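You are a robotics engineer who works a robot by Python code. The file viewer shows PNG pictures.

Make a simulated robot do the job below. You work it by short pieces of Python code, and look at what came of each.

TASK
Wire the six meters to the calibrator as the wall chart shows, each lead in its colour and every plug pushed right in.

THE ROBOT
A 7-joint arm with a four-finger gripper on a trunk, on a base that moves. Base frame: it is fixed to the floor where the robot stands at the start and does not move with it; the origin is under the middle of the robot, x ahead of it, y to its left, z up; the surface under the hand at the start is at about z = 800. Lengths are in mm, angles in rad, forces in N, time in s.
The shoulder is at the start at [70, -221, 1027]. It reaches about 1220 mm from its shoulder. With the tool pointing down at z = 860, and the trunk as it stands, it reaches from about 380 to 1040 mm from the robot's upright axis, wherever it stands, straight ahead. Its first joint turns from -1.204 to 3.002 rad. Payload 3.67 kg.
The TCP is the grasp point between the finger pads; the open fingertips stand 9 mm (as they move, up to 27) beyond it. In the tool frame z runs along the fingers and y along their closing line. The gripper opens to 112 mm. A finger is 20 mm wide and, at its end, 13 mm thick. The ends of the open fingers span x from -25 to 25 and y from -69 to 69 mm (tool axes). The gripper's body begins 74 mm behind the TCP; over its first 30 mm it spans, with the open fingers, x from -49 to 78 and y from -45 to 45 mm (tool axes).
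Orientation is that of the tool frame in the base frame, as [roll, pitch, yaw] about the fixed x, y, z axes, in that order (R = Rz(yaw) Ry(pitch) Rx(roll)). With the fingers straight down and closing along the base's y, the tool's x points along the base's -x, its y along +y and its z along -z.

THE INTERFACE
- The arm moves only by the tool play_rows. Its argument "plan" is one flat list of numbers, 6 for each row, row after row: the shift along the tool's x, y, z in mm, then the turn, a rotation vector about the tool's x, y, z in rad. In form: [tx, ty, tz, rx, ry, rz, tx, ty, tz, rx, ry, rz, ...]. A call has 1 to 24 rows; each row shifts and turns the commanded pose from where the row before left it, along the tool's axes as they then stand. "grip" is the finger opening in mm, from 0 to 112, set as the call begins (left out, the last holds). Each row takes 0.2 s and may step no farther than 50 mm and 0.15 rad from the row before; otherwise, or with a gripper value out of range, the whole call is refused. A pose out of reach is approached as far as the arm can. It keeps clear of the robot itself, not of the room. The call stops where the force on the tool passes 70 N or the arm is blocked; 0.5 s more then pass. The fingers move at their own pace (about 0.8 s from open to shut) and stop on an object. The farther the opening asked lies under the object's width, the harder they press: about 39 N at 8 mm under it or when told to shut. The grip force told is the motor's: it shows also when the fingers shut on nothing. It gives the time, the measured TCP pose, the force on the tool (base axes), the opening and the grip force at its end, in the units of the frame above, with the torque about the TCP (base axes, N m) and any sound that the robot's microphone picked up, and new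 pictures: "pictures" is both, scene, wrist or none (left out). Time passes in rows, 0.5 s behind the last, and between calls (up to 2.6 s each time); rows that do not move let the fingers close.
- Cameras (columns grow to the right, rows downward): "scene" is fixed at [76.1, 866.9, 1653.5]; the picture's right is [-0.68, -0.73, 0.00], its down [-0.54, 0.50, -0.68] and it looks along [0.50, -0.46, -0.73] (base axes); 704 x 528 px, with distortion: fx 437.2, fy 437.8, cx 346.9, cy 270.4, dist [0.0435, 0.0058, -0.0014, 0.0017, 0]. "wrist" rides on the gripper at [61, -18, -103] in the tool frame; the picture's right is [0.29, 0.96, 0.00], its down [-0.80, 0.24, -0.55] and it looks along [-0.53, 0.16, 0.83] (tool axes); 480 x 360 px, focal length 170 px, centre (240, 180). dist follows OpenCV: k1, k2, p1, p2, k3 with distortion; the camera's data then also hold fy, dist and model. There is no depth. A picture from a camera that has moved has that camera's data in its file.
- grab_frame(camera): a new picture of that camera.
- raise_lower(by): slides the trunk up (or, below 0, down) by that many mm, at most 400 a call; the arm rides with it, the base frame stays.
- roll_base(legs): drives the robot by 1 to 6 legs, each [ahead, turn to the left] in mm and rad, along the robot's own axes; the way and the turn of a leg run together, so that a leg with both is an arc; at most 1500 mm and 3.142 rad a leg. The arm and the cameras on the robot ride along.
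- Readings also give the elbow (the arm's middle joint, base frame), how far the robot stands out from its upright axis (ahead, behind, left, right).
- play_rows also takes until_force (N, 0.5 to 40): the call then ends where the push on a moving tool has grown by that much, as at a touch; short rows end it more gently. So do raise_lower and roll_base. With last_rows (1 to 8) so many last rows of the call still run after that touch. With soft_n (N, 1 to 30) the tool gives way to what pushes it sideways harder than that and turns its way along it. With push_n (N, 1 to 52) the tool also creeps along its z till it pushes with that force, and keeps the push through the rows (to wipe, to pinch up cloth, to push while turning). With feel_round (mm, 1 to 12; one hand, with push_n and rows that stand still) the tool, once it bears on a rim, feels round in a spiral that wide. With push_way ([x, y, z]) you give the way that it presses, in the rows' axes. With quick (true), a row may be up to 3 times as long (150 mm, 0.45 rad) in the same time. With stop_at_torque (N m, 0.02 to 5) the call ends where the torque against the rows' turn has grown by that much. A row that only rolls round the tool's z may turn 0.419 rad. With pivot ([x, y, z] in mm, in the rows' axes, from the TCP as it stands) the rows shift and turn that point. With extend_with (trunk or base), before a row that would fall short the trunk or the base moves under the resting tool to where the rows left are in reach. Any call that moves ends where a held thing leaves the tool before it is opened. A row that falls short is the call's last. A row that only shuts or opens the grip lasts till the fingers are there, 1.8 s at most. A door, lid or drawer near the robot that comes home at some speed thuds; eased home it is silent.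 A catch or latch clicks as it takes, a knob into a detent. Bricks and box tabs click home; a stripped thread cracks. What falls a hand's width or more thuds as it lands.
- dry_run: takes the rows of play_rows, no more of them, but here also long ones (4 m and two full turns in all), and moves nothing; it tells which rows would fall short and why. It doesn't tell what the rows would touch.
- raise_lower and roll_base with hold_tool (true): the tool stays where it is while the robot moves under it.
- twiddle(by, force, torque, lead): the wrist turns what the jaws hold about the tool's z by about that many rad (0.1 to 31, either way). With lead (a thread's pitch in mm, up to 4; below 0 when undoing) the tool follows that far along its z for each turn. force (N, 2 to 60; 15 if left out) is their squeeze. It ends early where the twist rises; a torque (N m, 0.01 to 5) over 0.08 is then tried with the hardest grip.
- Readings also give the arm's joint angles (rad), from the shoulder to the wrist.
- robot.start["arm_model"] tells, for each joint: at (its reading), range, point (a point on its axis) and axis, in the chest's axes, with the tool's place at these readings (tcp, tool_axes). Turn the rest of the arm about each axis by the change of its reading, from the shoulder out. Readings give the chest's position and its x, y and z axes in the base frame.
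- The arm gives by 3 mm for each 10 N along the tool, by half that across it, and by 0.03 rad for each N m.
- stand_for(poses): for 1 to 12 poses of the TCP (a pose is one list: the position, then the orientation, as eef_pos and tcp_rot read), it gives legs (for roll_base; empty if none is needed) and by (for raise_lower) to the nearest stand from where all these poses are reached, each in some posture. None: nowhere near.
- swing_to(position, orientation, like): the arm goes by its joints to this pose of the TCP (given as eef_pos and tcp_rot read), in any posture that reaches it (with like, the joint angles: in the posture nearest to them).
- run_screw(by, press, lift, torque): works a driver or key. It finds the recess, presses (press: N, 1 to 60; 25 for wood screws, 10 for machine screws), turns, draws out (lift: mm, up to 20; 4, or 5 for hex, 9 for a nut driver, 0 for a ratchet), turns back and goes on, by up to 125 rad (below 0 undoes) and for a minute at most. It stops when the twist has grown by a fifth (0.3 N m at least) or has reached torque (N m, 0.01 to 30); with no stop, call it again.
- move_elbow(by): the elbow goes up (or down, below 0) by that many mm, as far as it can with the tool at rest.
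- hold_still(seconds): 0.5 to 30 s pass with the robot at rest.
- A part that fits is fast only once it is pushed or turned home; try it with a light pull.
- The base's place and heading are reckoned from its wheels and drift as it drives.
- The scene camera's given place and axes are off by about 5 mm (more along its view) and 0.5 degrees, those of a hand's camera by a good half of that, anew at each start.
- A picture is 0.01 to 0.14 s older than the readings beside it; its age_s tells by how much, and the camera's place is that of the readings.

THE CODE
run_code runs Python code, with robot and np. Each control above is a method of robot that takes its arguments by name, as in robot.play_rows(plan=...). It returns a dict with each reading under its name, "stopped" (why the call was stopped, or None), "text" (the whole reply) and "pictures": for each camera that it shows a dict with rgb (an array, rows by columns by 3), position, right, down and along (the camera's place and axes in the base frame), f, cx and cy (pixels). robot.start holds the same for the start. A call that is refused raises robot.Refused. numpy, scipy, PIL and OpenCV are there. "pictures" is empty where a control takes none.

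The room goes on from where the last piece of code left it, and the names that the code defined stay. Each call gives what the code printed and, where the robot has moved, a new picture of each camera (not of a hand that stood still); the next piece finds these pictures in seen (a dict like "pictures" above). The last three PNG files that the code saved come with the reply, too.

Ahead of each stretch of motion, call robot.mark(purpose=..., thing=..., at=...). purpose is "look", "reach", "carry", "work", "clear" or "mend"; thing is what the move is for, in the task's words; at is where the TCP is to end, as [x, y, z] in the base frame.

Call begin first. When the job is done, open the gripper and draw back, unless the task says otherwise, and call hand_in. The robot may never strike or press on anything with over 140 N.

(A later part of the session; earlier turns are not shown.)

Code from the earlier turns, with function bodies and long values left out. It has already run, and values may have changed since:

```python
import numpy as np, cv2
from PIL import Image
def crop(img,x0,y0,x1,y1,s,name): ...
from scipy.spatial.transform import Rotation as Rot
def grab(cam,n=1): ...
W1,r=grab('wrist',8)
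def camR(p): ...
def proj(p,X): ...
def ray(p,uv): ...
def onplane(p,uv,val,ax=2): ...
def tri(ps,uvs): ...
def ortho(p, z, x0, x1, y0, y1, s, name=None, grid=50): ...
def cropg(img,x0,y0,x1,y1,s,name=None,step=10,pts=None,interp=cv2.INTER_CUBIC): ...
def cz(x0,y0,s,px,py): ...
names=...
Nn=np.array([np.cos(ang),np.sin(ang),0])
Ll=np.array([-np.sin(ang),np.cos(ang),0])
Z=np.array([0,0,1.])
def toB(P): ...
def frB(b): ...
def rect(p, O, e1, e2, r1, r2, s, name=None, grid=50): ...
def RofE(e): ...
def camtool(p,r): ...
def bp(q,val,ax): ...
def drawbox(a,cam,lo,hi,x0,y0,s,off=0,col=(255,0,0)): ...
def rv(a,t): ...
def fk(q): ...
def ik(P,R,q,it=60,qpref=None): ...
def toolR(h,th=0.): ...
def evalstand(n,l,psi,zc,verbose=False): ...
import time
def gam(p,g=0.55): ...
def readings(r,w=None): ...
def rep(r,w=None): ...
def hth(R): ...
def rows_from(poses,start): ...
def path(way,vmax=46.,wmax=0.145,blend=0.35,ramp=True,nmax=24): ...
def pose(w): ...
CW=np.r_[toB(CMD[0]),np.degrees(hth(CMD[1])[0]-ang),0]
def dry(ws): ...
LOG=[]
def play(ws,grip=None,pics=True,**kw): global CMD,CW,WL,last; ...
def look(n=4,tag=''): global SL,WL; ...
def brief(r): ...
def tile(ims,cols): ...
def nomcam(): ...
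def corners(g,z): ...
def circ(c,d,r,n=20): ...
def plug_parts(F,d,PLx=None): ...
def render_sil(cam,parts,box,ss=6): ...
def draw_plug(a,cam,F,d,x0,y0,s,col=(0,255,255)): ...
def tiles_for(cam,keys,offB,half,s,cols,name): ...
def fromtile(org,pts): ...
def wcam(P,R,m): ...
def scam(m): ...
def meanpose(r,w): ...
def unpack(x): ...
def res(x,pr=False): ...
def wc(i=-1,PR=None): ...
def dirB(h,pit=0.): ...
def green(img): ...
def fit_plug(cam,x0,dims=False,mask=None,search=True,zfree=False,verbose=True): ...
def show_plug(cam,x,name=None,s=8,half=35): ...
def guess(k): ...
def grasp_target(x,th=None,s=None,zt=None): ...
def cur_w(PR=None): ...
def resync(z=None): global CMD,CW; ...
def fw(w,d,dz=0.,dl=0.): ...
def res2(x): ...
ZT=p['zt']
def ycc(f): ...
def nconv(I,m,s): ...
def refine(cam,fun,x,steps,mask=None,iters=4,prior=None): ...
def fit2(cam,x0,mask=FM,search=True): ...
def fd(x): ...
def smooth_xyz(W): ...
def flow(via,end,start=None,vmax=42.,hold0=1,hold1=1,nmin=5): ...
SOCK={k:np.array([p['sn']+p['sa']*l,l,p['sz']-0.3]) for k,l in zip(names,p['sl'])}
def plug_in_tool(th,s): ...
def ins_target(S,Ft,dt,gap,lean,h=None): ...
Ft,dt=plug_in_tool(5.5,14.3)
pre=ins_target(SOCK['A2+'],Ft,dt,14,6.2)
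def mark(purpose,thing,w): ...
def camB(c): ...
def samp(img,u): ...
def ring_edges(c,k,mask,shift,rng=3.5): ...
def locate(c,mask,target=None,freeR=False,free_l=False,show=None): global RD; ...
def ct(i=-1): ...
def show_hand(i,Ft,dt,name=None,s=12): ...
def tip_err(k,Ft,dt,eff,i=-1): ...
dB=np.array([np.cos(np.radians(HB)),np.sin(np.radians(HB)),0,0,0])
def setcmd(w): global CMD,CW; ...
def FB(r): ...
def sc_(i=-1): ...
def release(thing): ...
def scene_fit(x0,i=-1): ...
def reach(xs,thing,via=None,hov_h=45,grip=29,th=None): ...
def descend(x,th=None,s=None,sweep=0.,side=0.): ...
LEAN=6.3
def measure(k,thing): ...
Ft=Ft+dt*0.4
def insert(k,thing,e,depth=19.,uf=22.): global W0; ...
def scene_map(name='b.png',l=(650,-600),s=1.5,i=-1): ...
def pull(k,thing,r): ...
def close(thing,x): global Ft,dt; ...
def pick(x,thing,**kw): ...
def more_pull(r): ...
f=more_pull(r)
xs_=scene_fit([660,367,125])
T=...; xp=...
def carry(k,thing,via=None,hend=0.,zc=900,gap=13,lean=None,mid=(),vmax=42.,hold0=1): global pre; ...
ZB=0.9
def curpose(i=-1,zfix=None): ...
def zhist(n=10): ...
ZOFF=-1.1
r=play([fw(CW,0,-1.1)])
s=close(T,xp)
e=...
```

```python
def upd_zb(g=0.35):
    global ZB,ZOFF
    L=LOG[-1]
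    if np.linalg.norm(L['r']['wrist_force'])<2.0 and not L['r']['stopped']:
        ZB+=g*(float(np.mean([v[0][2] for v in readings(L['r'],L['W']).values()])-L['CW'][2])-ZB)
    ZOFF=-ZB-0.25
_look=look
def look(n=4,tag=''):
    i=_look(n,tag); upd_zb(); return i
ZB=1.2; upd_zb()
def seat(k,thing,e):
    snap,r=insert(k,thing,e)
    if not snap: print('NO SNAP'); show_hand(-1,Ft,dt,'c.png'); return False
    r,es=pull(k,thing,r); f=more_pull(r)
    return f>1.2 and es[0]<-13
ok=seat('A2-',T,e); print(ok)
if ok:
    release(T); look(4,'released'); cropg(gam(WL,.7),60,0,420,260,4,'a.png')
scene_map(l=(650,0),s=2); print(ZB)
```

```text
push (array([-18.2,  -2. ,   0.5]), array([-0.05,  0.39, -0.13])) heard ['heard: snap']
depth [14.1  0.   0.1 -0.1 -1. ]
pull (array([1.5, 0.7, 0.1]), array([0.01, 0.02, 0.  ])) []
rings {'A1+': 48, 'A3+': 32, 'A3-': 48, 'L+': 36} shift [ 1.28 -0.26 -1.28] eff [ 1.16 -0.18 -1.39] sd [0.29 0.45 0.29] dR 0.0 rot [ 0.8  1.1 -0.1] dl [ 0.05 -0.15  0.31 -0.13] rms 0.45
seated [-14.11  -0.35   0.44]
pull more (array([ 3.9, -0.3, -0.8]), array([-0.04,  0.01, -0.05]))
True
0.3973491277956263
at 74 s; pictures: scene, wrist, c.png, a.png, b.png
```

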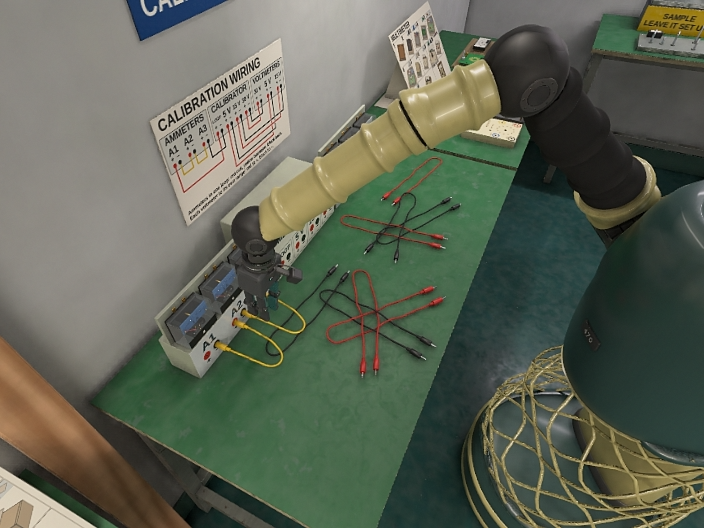

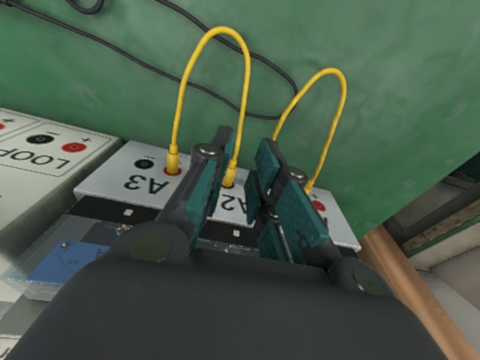

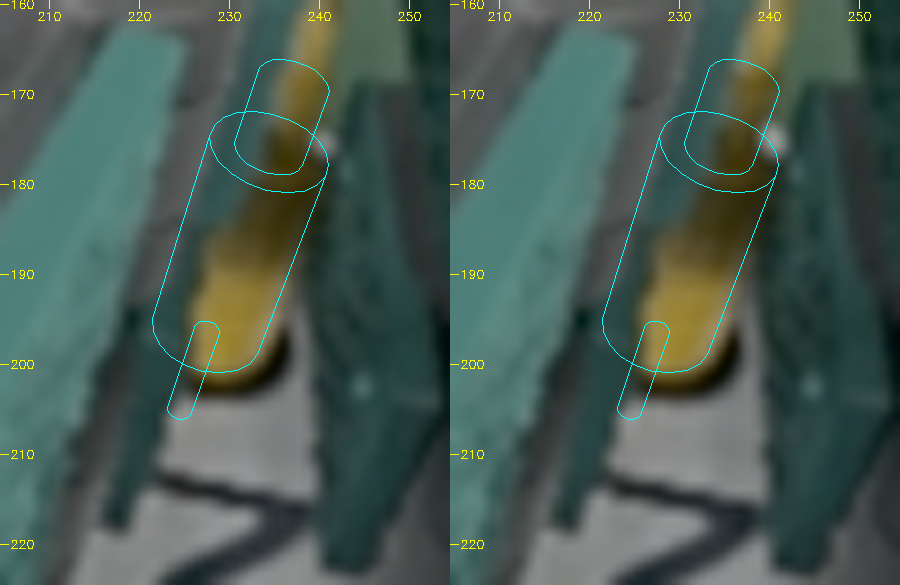

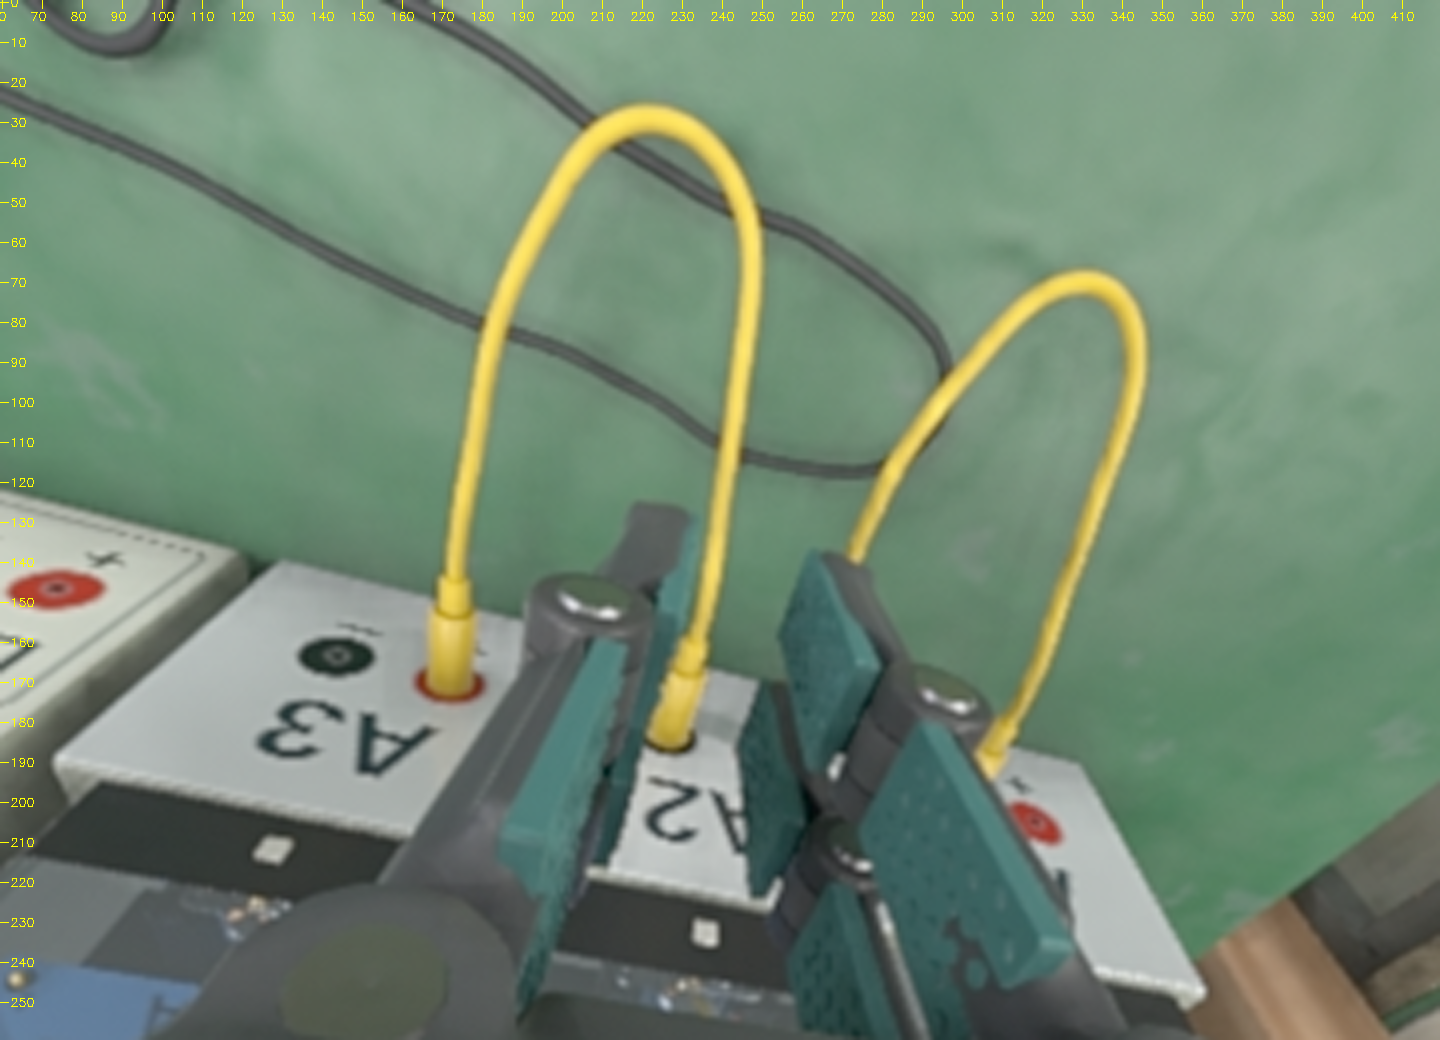

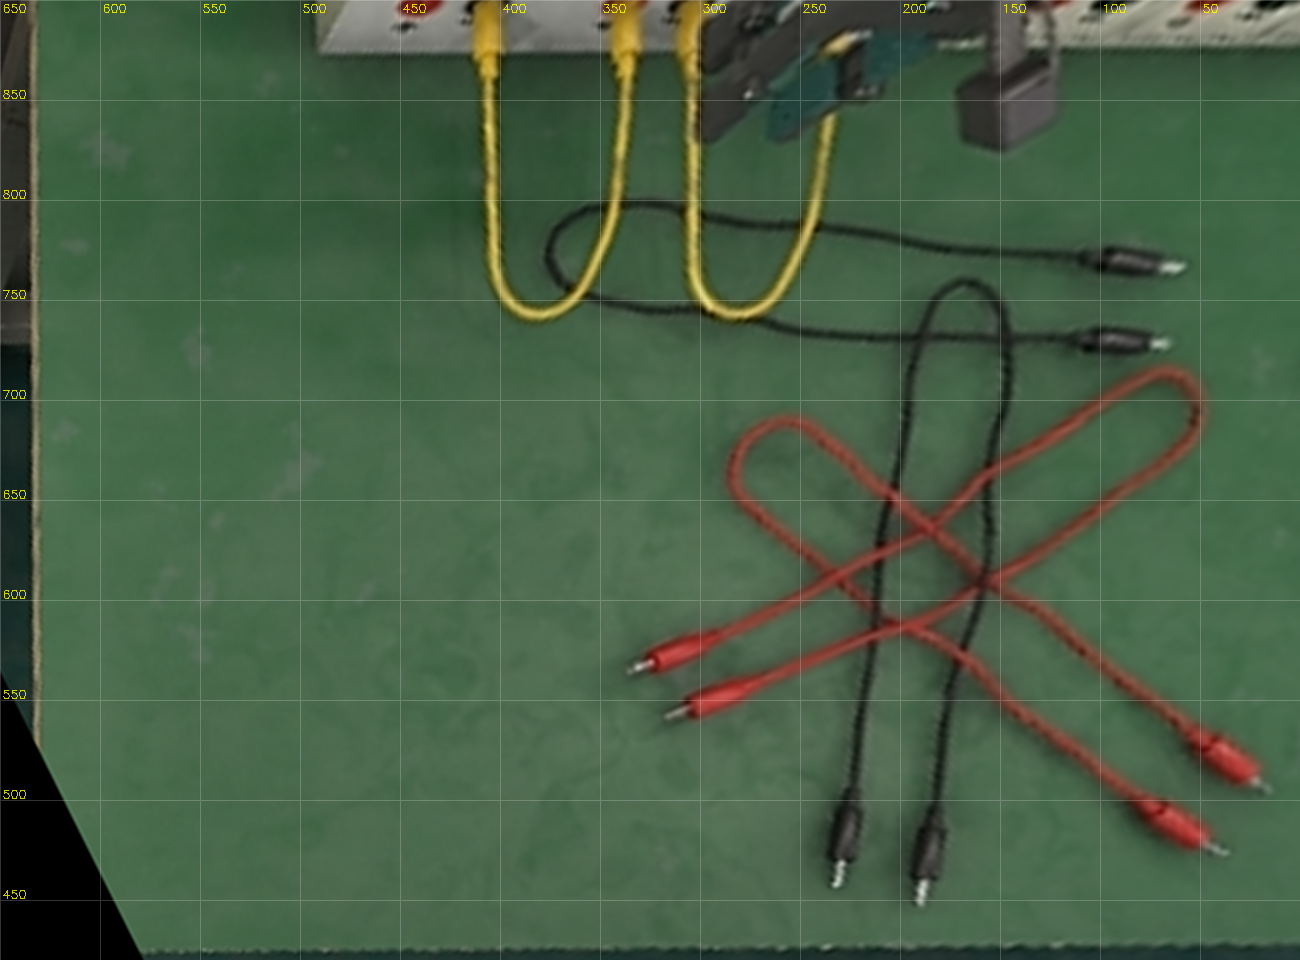

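```python
for i,L in enumerate(LOG): print(i,L['tag'],end='; ')
def rw(i,l=(330,90),n=(520,780),s=3.5):
    c=wc(i); c['rgb']=gam(LOG[i]['W'],.75); return rect(c,Z*(ZT+4),Ll,Nn,l,n,s,None)
ii=[i for i,L in enumerate(LOG) if L['tag'].endswith('hover')]; print(ii)
Image.fromarray(tile([rw(ii[1]),rw(ii[3])],2)).save('a.png')
cropg(gam(LOG[ii[1]]['W'],.75),320,60,480,240,7,'b.png'); cropg(gam(LOG[ii[3]]['W'],.75),330,0,480,170,7,'c.png');
```

```text
0 Y1a hover; 1 Y1a down; 2 table touch; 3 Y1a ready; 4 Y1a closed; 5 Y1a pre; 6 Y1a in1; 7 Y1a in2; 8 Y1a pull; 9 Y1a released; 10 yellow lead, second plug hover; 11 yellow lead, second plug down; 12 yellow lead, second plug closed; 13 yellow lead, second plug pre; 14 yellow lead, second plug in; 15 yellow lead, second plug pull; 16 released; 17 second yellow lead, first plug hover; 18 second yellow lead, first plug down; 19 second yellow lead, first plug down; 20 second yellow lead, first plug closed; 21 second yellow lead, first plug pre; 22 second yellow lead, first plug in; 23 second yellow lead, first plug pull; 24 released; 25 second yellow lead, second plug hover; 26 odd; 27 second yellow lead, second plug down; 28 second yellow lead, second plug closed; 29 second yellow lead, second plug pre; 30 second yellow lead, second plug in; 31 second yellow lead, second plug pull; 32 released; [0, 10, 17, 25]
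at 74 s; pictures: a.png, b.png, c.png
```

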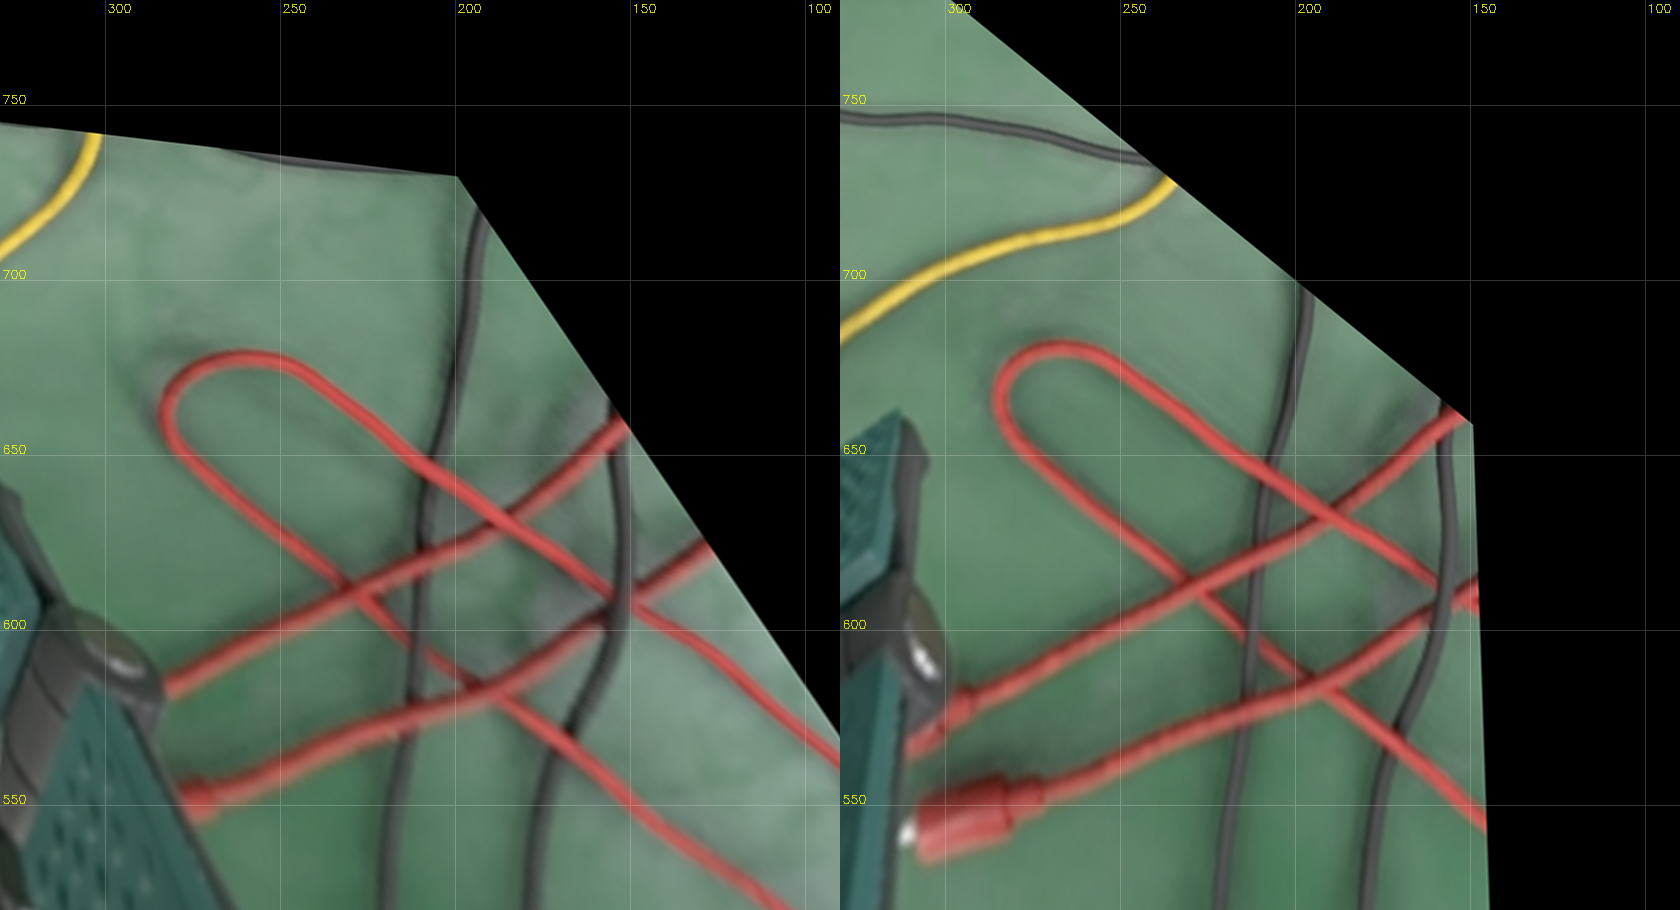

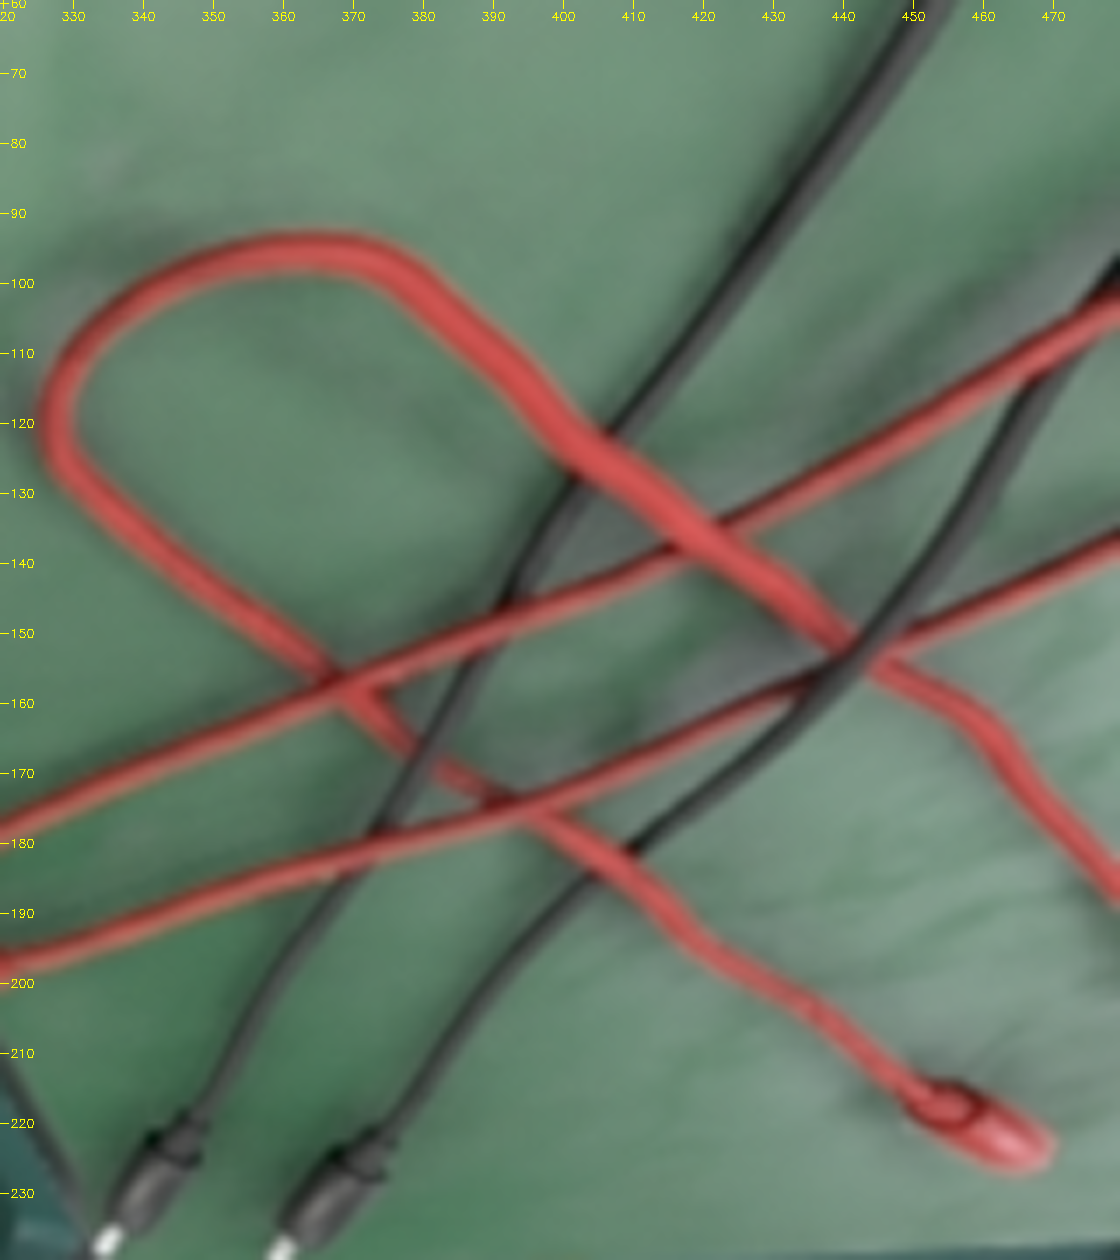

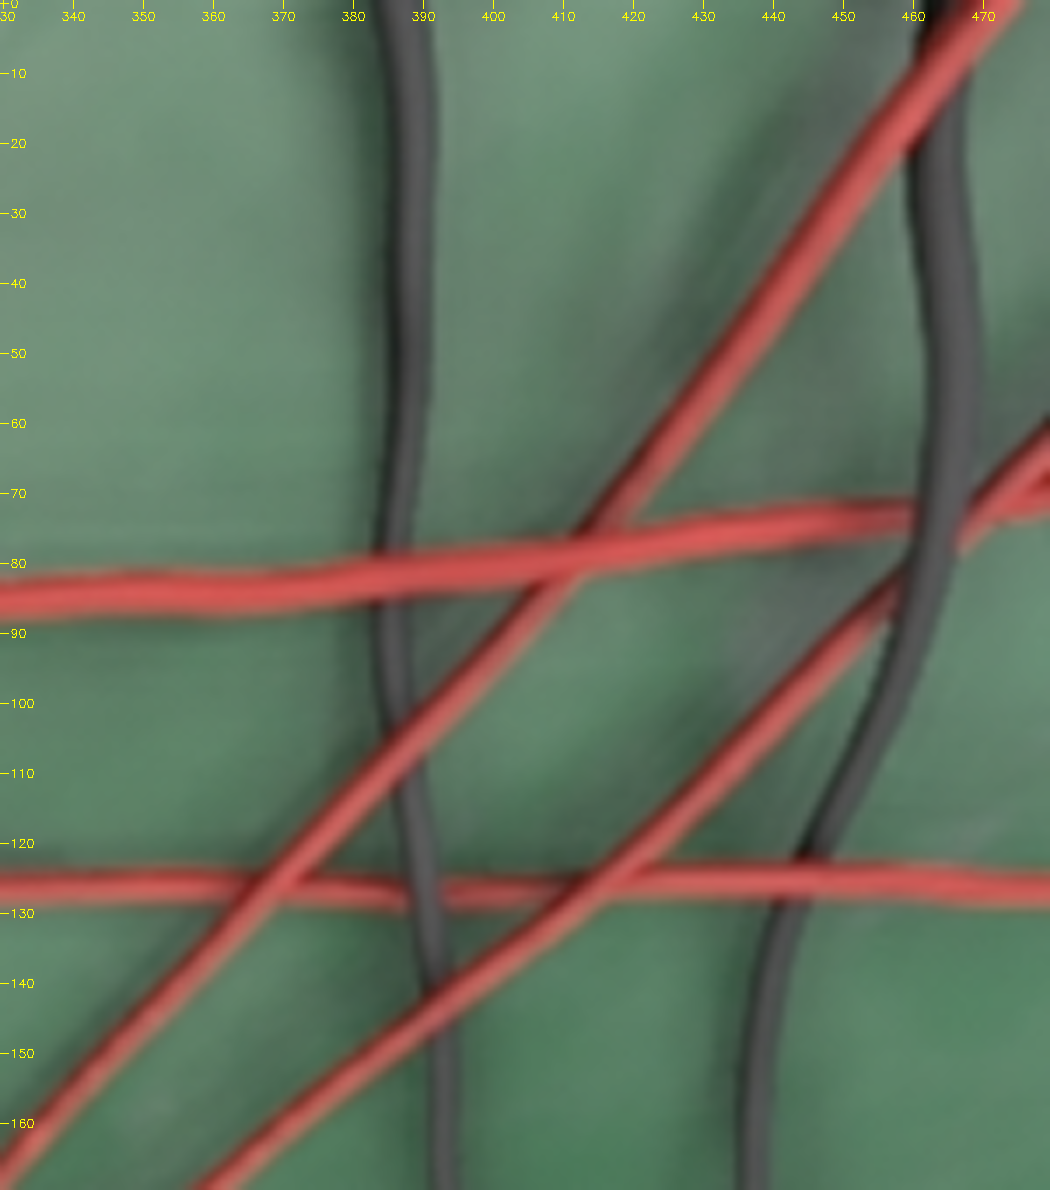

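```python
ims=[cropg(gam(LOG[21]['W'],.6),80,0,220,70,7),cropg(gam(LOG[25]['W'],.75),440,55,480,100,11)]
Image.fromarray(tile(ims,2)).save('a.png')
Sav=np.mean([L['S']['rgbf'] for L in LOG[0:10]],0)
cropg(np.clip((Sav/255)**.6*255,0,255).astype(np.uint8),368,212,422,250,22,'b.png',interp=cv2.INTER_LANCZOS4)
cropg(gam(W1,.7),255,105,325,155,16,'c.png',interp=cv2.INTER_LANCZOS4);
```

```text
at 74 s; pictures: a.png, b.png, c.png
```

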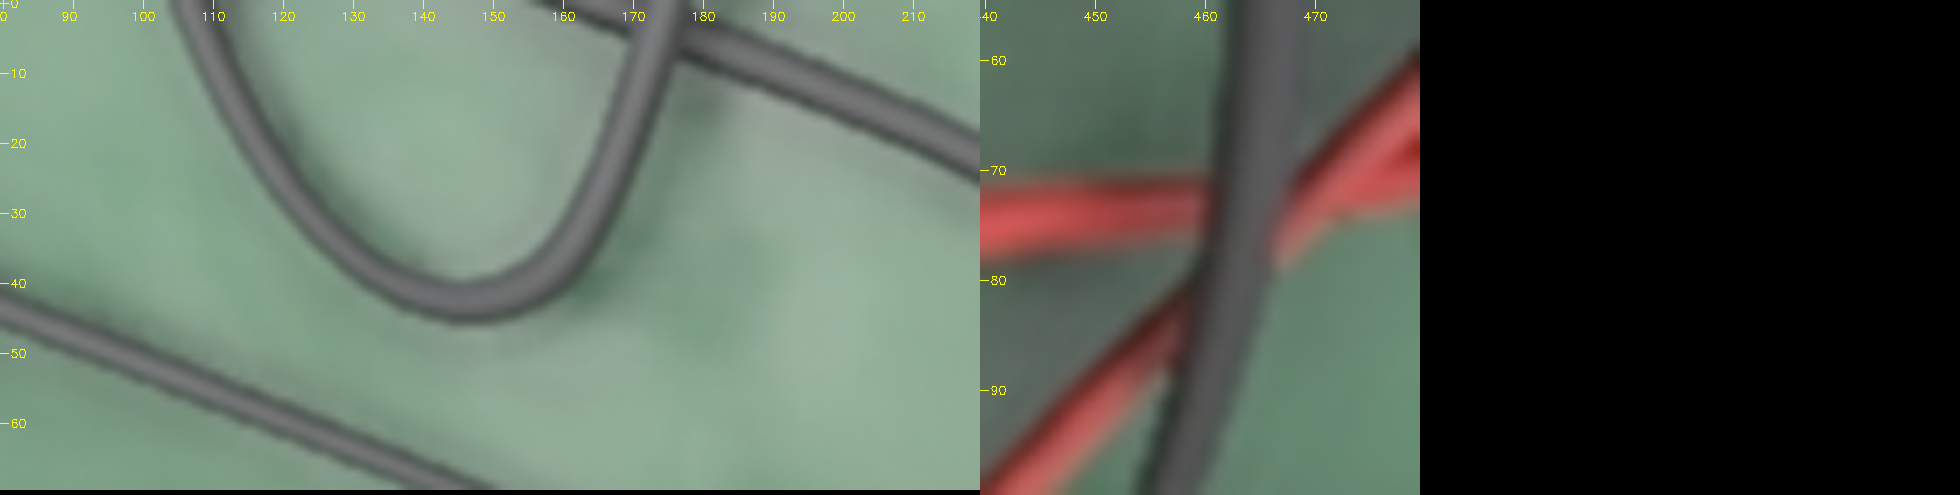

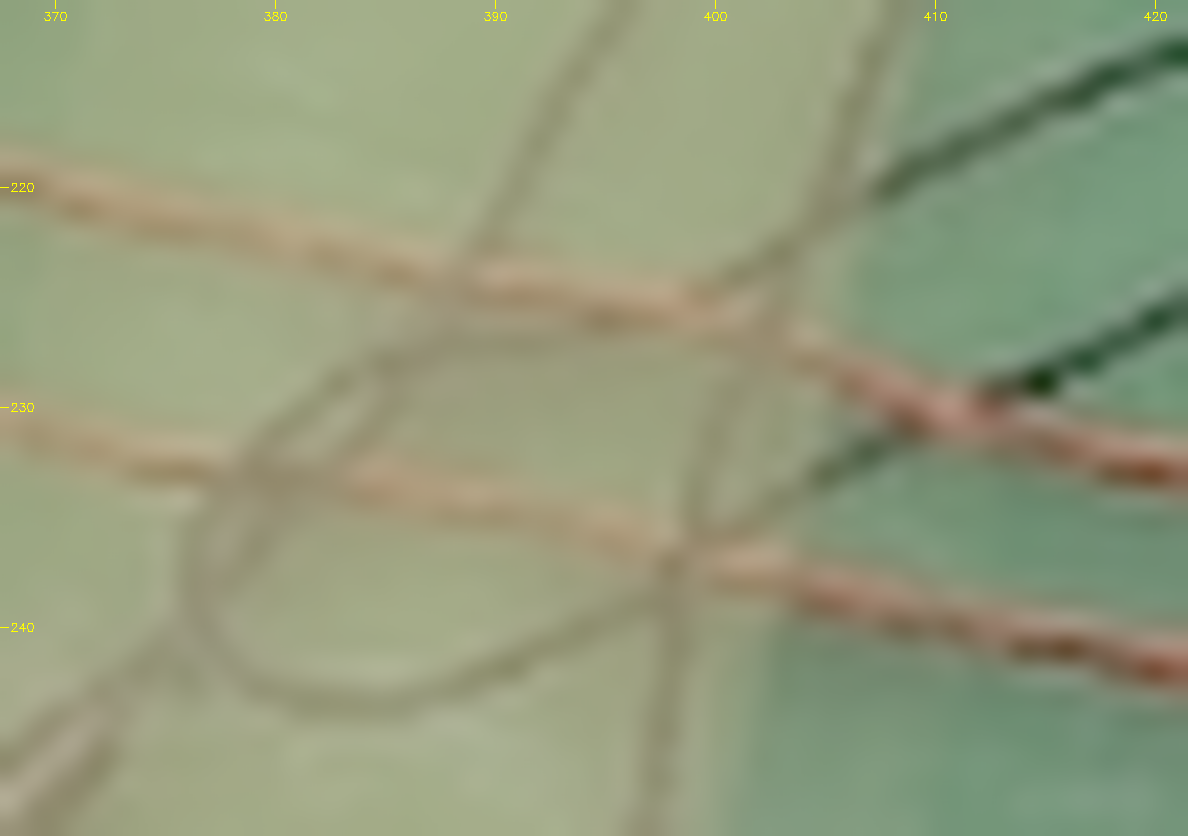

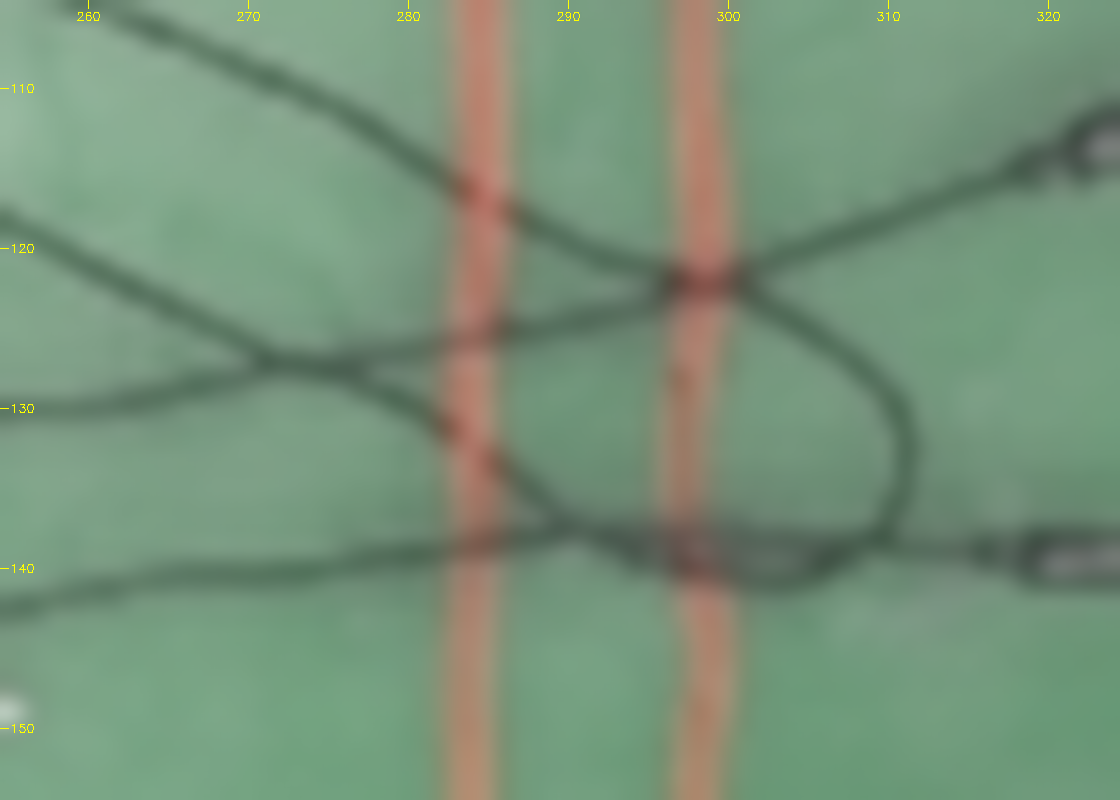

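```python
import itertools
def segx(p,q,r,s):
    d=q-p; e=s-r; den=d[0]*e[1]-d[1]*e[0]
    if abs(den)<1e-9: return None
    t=((r[0]-p[0])*e[1]-(r[1]-p[1])*e[0])/den; u=((r[0]-p[0])*d[1]-(r[1]-p[1])*d[0])/den
    return (t,u,np.sign(den)) if 1e-9<t<1-1e-9 and 1e-9<u<1-1e-9 else None
def allx(A,B,same=False):
    # A,B: (k,3) polylines n,l,height -> list of (sA,sB,A_over,sign of cross(A,B))
    p=A[:-1,None,:2]; d=np.diff(A[:,:2],axis=0)[:,None]; r=B[None,:-1,:2]; e=np.diff(B[:,:2],axis=0)[None]
    den=d[...,0]*e[...,1]-d[...,1]*e[...,0]; w=r-p
    with np.errstate(all='ignore'):
        t=(w[...,0]*e[...,1]-w[...,1]*e[...,0])/den; u=(w[...,0]*d[...,1]-w[...,1]*d[...,0])/den
    ok=(abs(den)>1e-9)&(t>1e-9)&(t<1-1e-9)&(u>1e-9)&(u<1-1e-9); out=[]
    for i,j in zip(*np.nonzero(ok)):
        if same and j<=i+1: continue
        za=A[i,2]+t[i,j]*(A[i+1,2]-A[i,2]); zb=B[j,2]+u[i,j]*(B[j+1,2]-B[j,2])
        out.append((i+t[i,j],j+u[i,j],za>zb,np.sign(den[i,j])))
    return out
def at(A,s): i=min(int(s),len(A)-2); return A[i]+(s-i)*(A[i+1]-A[i])
def move(L,k,end,dest,lev):
    A=L[k] if end==1 else L[k][::-1]
    und=[x[0] for j in L if j!=k for x in allx(A,L[j]) if not x[2]]
    und+=[(x[1] if x[2] else x[0]) for x in allx(A,A,True)]
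    s=max(und) if und else 0.
    i=int(s); ln=np.linalg.norm(A[i+1,:2]-A[i,:2]); s2=s+min(2.5/ln,(i+1-s)*.9)
    allc=[x[0] for j in L if j!=k for x in allx(A,L[j]) if x[0]>s+1e-9]
    if allc: s2=min(s2,(s+min(allc))/2)
    P=at(A,s2); D=np.array(dest,float); v=(D-P[:2]); v/=np.linalg.norm(v)
    N=np.vstack([A[:int(s2)+1],P,np.r_[P[:2]+v*1e-3,lev],np.r_[D,lev]])
    L=dict(L); L[k]=N if end==1 else N[::-1]; return L,P[:2]
def closed(L,order):
    C={}
    for r_,k in enumerate(order):
        A=L[k]; dn=30+11*r_; C[k]=np.vstack([A,[A[-1,0]+dn,A[-1,1]+.1,50+r_],[A[0,0]+dn+.3,A[0,1]+.13,50+r_],A[0]])
    return C
def invariants(C):
    ks=list(C); X=[]
    for a in range(len(ks)):
        for b in range(a,len(ks)):
            for sa,sb,ov,sg in allx(C[ks[a]],C[ks[b]],a==b):
                X.append((ks[a],sa,ks[b],sb,sg) if ov else (ks[b],sb,ks[a],sa,-sg))
    lk={(a,b):int(sum(x[4] for x in X if {x[0],x[2]}=={a,b})/2) for a,b in itertools.combinations(ks,2)}
    U={k:sorted(x[3] for x in X if x[2]==k) for k in ks}; base={}; n=0
    for k in ks: base[k]=n; n+=max(1,len(U[k]))
    arc=lambda k,s: base[k]+(np.searchsorted(U[k],s)%max(1,len(U[k])))
    t={k:v for k,v in zip(ks,(1.37,0.71,1.93,0.58,1.19))}; M=np.zeros((max(1,len(X)),n))
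    for i,(ko,so,ku,su,sg) in enumerate(X):
        a_in,a_out=arc(ku,su-1e-7),arc(ku,su+1e-7)
        if sg<0: a_in,a_out=a_out,a_in
        M[i,arc(ko,so)]+=1-t[ku]; M[i,a_in]+=t[ko]; M[i,a_out]-=1
    return lk,n-np.linalg.matrix_rank(M,1e-7)
L0={'R1':np.array([(578,292,1),(612.5,232,2),(621,209,2),(634,188,0),(662.3,157.5,2),(700,100,1),(714,70,1),(700,49,1),(675,60,1),(640,105,1),(613,152,1),(607,161,1),(586.4,197,2),(578,214,2),(557,270,1)],float),
 'R2':np.array([(497,85,1),(545,135,1),(569,170,2),(585,197,0),(596,212,0),(610,235,0),(650,283,1),(675,283,1),(689,258,1),(675,232,1),(650.5,203.5,2),(636,187,2),(615,160,0),(608,151,0),(590,122,1),(537,58,1)],float),
 'K2':np.array([(508,223,1),(575,215,.5),(597,212.3,1),(620,209.4,.5),(650,203,.5),(700,196,1),(745,186,1),(759,167,1),(745,150,1),(700,148,1),(662,157,0),(615,159,2),(605,160.5,2),(570,170.5,0),(497,183,1)],float)}
for a,b in itertools.combinations(L0,2): print(a,b,[(at(L0[a],x[0])[:2].round().tolist(),a if x[2] else b) for x in sorted(allx(L0[a],L0[b]))])
SL_={k:(845,SOCK[k][1]) for k in names}
PAIR={'LR':('A1+','L+'),'LK':('A3-','L-'),'5R':('C5+','V5+'),'5K':('C5-','V5-'),'15R':('C15+','V15+'),'15K':('C15-','V15-'),'30R':('C30+','V30+'),'30K':('C30-','V30-')}
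def search(L0,assigns):
    res_=[]; ks=list(L0)
    for asg in assigns:
        def rec(L,used,seq):
            if len(seq)==2*len(ks):
                best=None
                for od in itertools.permutations(ks):
                    lk,nu=invariants(closed(L,od)); sc=(-nu,sum(abs(v) for v in lk.values()))
                    if best is None or sc<best[0]: best=(sc,lk)
                    if od==tuple(ks) and sum(abs(v) for v in lk.values())>2: break
                res_.append((best[0],best[1],asg,seq)); return
            for k in ks:
                for end in(0,1):
                    if (k,end) in used: continue
                    other=[s[2] for s in seq if s[0]==k]
                    for so in PAIR[asg[k]]:
                        if so in other: continue
                        L2,P=move(L,k,end,SL_[so],10+len(seq)); rec(L2,used|{(k,end)},seq+[(k,end,so)])
        rec(L0,frozenset(),[])
    return res_
t=time.time(); RES=search(L0,[dict(R1='5R',R2='LR',K2='LK')]); print(time.time()-t,len(RES))
from collections import Counter
print(Counter((r_[0],tuple(r_[1].values())) for r_ in RES).most_common(30))
```

```text
R1 R2 [([610.0, 236.0], 'R1'), ([636.0, 186.0], 'R2'), ([611.0, 155.0], 'R1'), ([586.0, 198.0], 'R1')]
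R1 K2 [([621.0, 209.0], 'R1'), ([663.0, 157.0], 'R1'), ([608.0, 160.0], 'K2'), ([578.0, 215.0], 'R1')]
R2 K2 [([569.0, 171.0], 'R2'), ([596.0, 212.0], 'K2'), ([650.0, 203.0], 'R2'), ([614.0, 159.0], 'K2')]
34.042943239212036 5760
[(((np.int64(-1), 4), (1, -1, 2)), 1248), (((np.int64(-1), 5), (1, -1, 3)), 672), (((np.int64(-1), 3), (1, -1, 1)), 672), (((np.int64(-1), 3), (0, -1, 2)), 264), (((np.int64(-1), 5), (1, -2, 2)), 264), (((np.int64(-1), 3), (1, 0, 2)), 264), (((np.int64(-1), 5), (2, -1, 2)), 264), (((np.int64(-1), 4), (0, -1, 3)), 144), (((np.int64(-1), 6), (1, -2, 3)), 144), (((np.int64(-1), 4), (1, -2, 1)), 144), (((np.int64(-1), 4), (1, 0, 3)), 144), (((np.int64(-1), 4), (2, -1, 1)), 144), (((np.int64(-1), 6), (2, -1, 3)), 144), (((np.int64(-1), 2), (0, -1, 1)), 132), (((np.int64(-1), 2), (1, 0, 1)), 132), (((np.int64(-1), 4), (0, -2, 2)), 84), (((np.int64(-1), 6), (2, -2, 2)), 84), (((np.int64(-1), 4), (2, 0, 2)), 84), (((np.int64(-1), 1), (0, 0, 1)), 62), (((np.int64(-1), 3), (0, -2, 1)), 52), (((np.int64(-1), 3), (0, 0, 3)), 52), (((np.int64(-1), 7), (2, -2, 3)), 52), (((np.int64(-1), 3), (2, 0, 1)), 52), (((np.int64(-1), 6), (1, -1, 4)), 48), (((np.int64(-1), 2), (1, -1, 0)), 48), (((np.int64(-1), 5), (0, -2, 3)), 44), (((np.int64(-1), 5), (2, -2, 1)), 44), (((np.int64(-1), 5), (2, 0, 3)), 44), (((np.int64(-1), 2), (0, 0, 2)), 40), (((np.int64(-2), 1), (0, 0, 1)), 26)]
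at 74 s; pictures: none, as the robot has not moved
```

```python
t=time.time()
RES+=search(L0,[dict(R1='LR',R2='5R',K2='LK'),dict(R1='LR',R2='5R',K2='5K'),dict(R1='5R',R2='LR',K2='5K')]); print(time.time()-t)
print(Counter((tuple(r_[2].values()),int(r_[0][0]),tuple(r_[1].values())) for r_ in RES if r_[0][0]<=-2))
def sq(seq): return ' '.join(f"{k}.{e}>{s}" for k,e,s in seq)
for r_ in sorted([r_ for r_ in RES if r_[0][0]<=-2],key=lambda r_:(r_[0],tuple(r_[2].values())))[:150]: print(int(r_[0][0]),tuple(r_[1].values()),sq(r_[3]))
```

```text
76.39285778999329
Counter({(('5R', 'LR', 'LK'), -2, (0, 0, 1)): 26, (('5R', 'LR', '5K'), -2, (0, 0, 1)): 16, (('5R', 'LR', '5K'), -2, (1, 0, 0)): 10, (('5R', 'LR', 'LK'), -2, (0, 0, 0)): 4, (('5R', 'LR', 'LK'), -2, (0, 1, 0)): 2})
-2 (0, 0, 0) R1.0>C5+ R2.0>L+ K2.1>L- R1.1>V5+ R2.1>A1+ K2.0>A3-
-2 (0, 0, 0) R1.0>V5+ R2.0>L+ K2.1>L- R1.1>C5+ R2.1>A1+ K2.0>A3-
-2 (0, 0, 0) R2.0>L+ K2.1>L- R1.1>C5+ R2.1>A1+ K2.0>A3- R1.0>V5+
-2 (0, 0, 0) R2.0>L+ K2.1>L- R1.1>V5+ R2.1>A1+ K2.0>A3- R1.0>C5+
-2 (0, 0, 1) R1.1>C5+ R2.1>A1+ R1.0>V5+ K2.0>V5- R2.0>L+ K2.1>C5-
-2 (1, 0, 0) R1.1>C5+ R2.1>A1+ K2.0>C5- R1.0>V5+ R2.0>L+ K2.1>V5-
-2 (0, 0, 1) R1.1>C5+ R2.1>A1+ K2.0>V5- R1.0>V5+ R2.0>L+ K2.1>C5-
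-2 (0, 0, 1) R1.1>C5+ R2.1>L+ R1.0>V5+ K2.0>V5- R2.0>A1+ K2.1>C5-
-2 (1, 0, 0) R1.1>C5+ R2.1>L+ K2.0>C5- R1.0>V5+ R2.0>A1+ K2.1>V5-
-2 (0, 0, 1) R1.1>C5+ R2.1>L+ K2.0>V5- R1.0>V5+ R2.0>A1+ K2.1>C5-
-2 (1, 0, 0) R1.1>C5+ K2.1>V5- R2.1>A1+ K2.0>C5- R1.0>V5+ R2.0>L+
-2 (1, 0, 0) R1.1>C5+ K2.1>V5- R2.1>L+ K2.0>C5- R1.0>V5+ R2.0>A1+
-2 (0, 0, 1) R1.1>V5+ R2.1>A1+ R1.0>C5+ K2.0>C5- R2.0>L+ K2.1>V5-
-2 (0, 0, 1) R1.1>V5+ R2.1>A1+ K2.0>C5- R1.0>C5+ R2.0>L+ K2.1>V5-
-2 (0, 0, 1) R1.1>V5+ R2.1>L+ R1.0>C5+ K2.0>C5- R2.0>A1+ K2.1>V5-
-2 (0, 0, 1) R1.1>V5+ R2.1>L+ K2.0>C5- R1.0>C5+ R2.0>A1+ K2.1>V5-
-2 (0, 0, 1) R1.1>V5+ K2.1>V5- R2.1>A1+ R1.0>C5+ K2.0>C5- R2.0>L+
-2 (0, 0, 1) R1.1>V5+ K2.1>V5- R2.1>A1+ K2.0>C5- R1.0>C5+ R2.0>L+
-2 (0, 0, 1) R1.1>V5+ K2.1>V5- R2.1>L+ R1.0>C5+ K2.0>C5- R2.0>A1+
-2 (0, 0, 1) R1.1>V5+ K2.1>V5- R2.1>L+ K2.0>C5- R1.0>C5+ R2.0>A1+
-2 (1, 0, 0) K2.1>C5- R1.1>V5+ R2.1>A1+ R1.0>C5+ K2.0>V5- R2.0>L+
-2 (1, 0, 0) K2.1>C5- R1.1>V5+ R2.1>A1+ K2.0>V5- R1.0>C5+ R2.0>L+
-2 (1, 0, 0) K2.1>C5- R1.1>V5+ R2.1>L+ R1.0>C5+ K2.0>V5- R2.0>A1+
-2 (1, 0, 0) K2.1>C5- R1.1>V5+ R2.1>L+ K2.0>V5- R1.0>C5+ R2.0>A1+
-2 (1, 0, 0) K2.1>V5- R1.1>C5+ R2.1>A1+ K2.0>C5- R1.0>V5+ R2.0>L+
-2 (1, 0, 0) K2.1>V5- R1.1>C5+ R2.1>L+ K2.0>C5- R1.0>V5+ R2.0>A1+
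-2 (0, 0, 1) K2.1>V5- R1.1>V5+ R2.1>A1+ R1.0>C5+ K2.0>C5- R2.0>L+
-2 (0, 0, 1) K2.1>V5- R1.1>V5+ R2.1>A1+ K2.0>C5- R1.0>C5+ R2.0>L+
-2 (0, 0, 1) K2.1>V5- R1.1>V5+ R2.1>L+ R1.0>C5+ K2.0>C5- R2.0>A1+
-2 (0, 0, 1) K2.1>V5- R1.1>V5+ R2.1>L+ K2.0>C5- R1.0>C5+ R2.0>A1+
-2 (0, 0, 1) R1.1>C5+ R2.1>A1+ K2.0>A3- R1.0>V5+ R2.0>L+ K2.1>L-
-2 (0, 0, 1) R1.1>C5+ R2.1>A1+ K2.0>L- R1.0>V5+ R2.0>L+ K2.1>A3-
-2 (0, 0, 1) R1.1>C5+ R2.1>A1+ K2.0>L- R1.0>V5+ K2.1>A3- R2.0>L+
-2 (0, 0, 1) R1.1>C5+ R2.1>L+ K2.0>A3- R1.0>V5+ R2.0>A1+ K2.1>L-
-2 (0, 0, 1) R1.1>C5+ R2.1>L+ K2.0>L- R1.0>V5+ R2.0>A1+ K2.1>A3-
-2 (0, 0, 1) R1.1>C5+ R2.1>L+ K2.0>L- R1.0>V5+ K2.1>A3- R2.0>A1+
-2 (0, 1, 0) R1.1>C5+ K2.0>A3- R1.0>V5+ R2.0>A1+ K2.1>L- R2.1>L+
-2 (0, 0, 1) R1.1>C5+ K2.0>A3- R2.1>L+ R1.0>V5+ R2.0>A1+ K2.1>L-
-2 (0, 0, 1) R1.1>C5+ K2.0>L- R2.1>L+ R1.0>V5+ R2.0>A1+ K2.1>A3-
-2 (0, 0, 1) R1.1>V5+ R2.1>A1+ K2.0>A3- R1.0>C5+ R2.0>L+ K2.1>L-
-2 (0, 0, 1) R1.1>V5+ R2.1>A1+ K2.0>L- R1.0>C5+ R2.0>L+ K2.1>A3-
-2 (0, 0, 1) R1.1>V5+ R2.1>A1+ K2.0>L- R1.0>C5+ K2.1>A3- R2.0>L+
-2 (0, 0, 1) R1.1>V5+ R2.1>L+ K2.0>A3- R1.0>C5+ R2.0>A1+ K2.1>L-
-2 (0, 0, 1) R1.1>V5+ R2.1>L+ K2.0>L- R1.0>C5+ R2.0>A1+ K2.1>A3-
-2 (0, 0, 1) R1.1>V5+ R2.1>L+ K2.0>L- R1.0>C5+ K2.1>A3- R2.0>A1+
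-2 (0, 1, 0) R1.1>V5+ K2.0>A3- R1.0>C5+ R2.0>A1+ K2.1>L- R2.1>L+
-2 (0, 0, 1) R1.1>V5+ K2.0>A3- R2.1>L+ R1.0>C5+ R2.0>A1+ K2.1>L-
-2 (0, 0, 1) R1.1>V5+ K2.0>L- R2.1>L+ R1.0>C5+ R2.0>A1+ K2.1>A3-
-2 (0, 0, 1) K2.1>A3- R1.1>C5+ R2.1>A1+ K2.0>L- R1.0>V5+ R2.0>L+
-2 (0, 0, 1) K2.1>A3- R1.1>C5+ R2.1>L+ K2.0>L- R1.0>V5+ R2.0>A1+
-2 (0, 0, 1) K2.1>A3- R1.1>V5+ R2.1>A1+ K2.0>L- R1.0>C5+ R2.0>L+
-2 (0, 0, 1) K2.1>A3- R1.1>V5+ R2.1>L+ K2.0>L- R1.0>C5+ R2.0>A1+
-2 (0, 0, 1) K2.1>L- R1.1>C5+ R2.1>A1+ K2.0>A3- R1.0>V5+ R2.0>L+
-2 (0, 0, 1) K2.1>L- R1.1>C5+ R2.1>L+ K2.0>A3- R1.0>V5+ R2.0>A1+
-2 (0, 0, 1) K2.1>L- R1.1>C5+ K2.0>A3- R2.1>L+ R1.0>V5+ R2.0>A1+
-2 (0, 0, 1) K2.1>L- R1.1>V5+ R2.1>A1+ K2.0>A3- R1.0>C5+ R2.0>L+
-2 (0, 0, 1) K2.1>L- R1.1>V5+ R2.1>L+ K2.0>A3- R1.0>C5+ R2.0>A1+
-2 (0, 0, 1) K2.1>L- R1.1>V5+ K2.0>A3- R2.1>L+ R1.0>C5+ R2.0>A1+
at 74 s; pictures: none, as the robot has not moved
```

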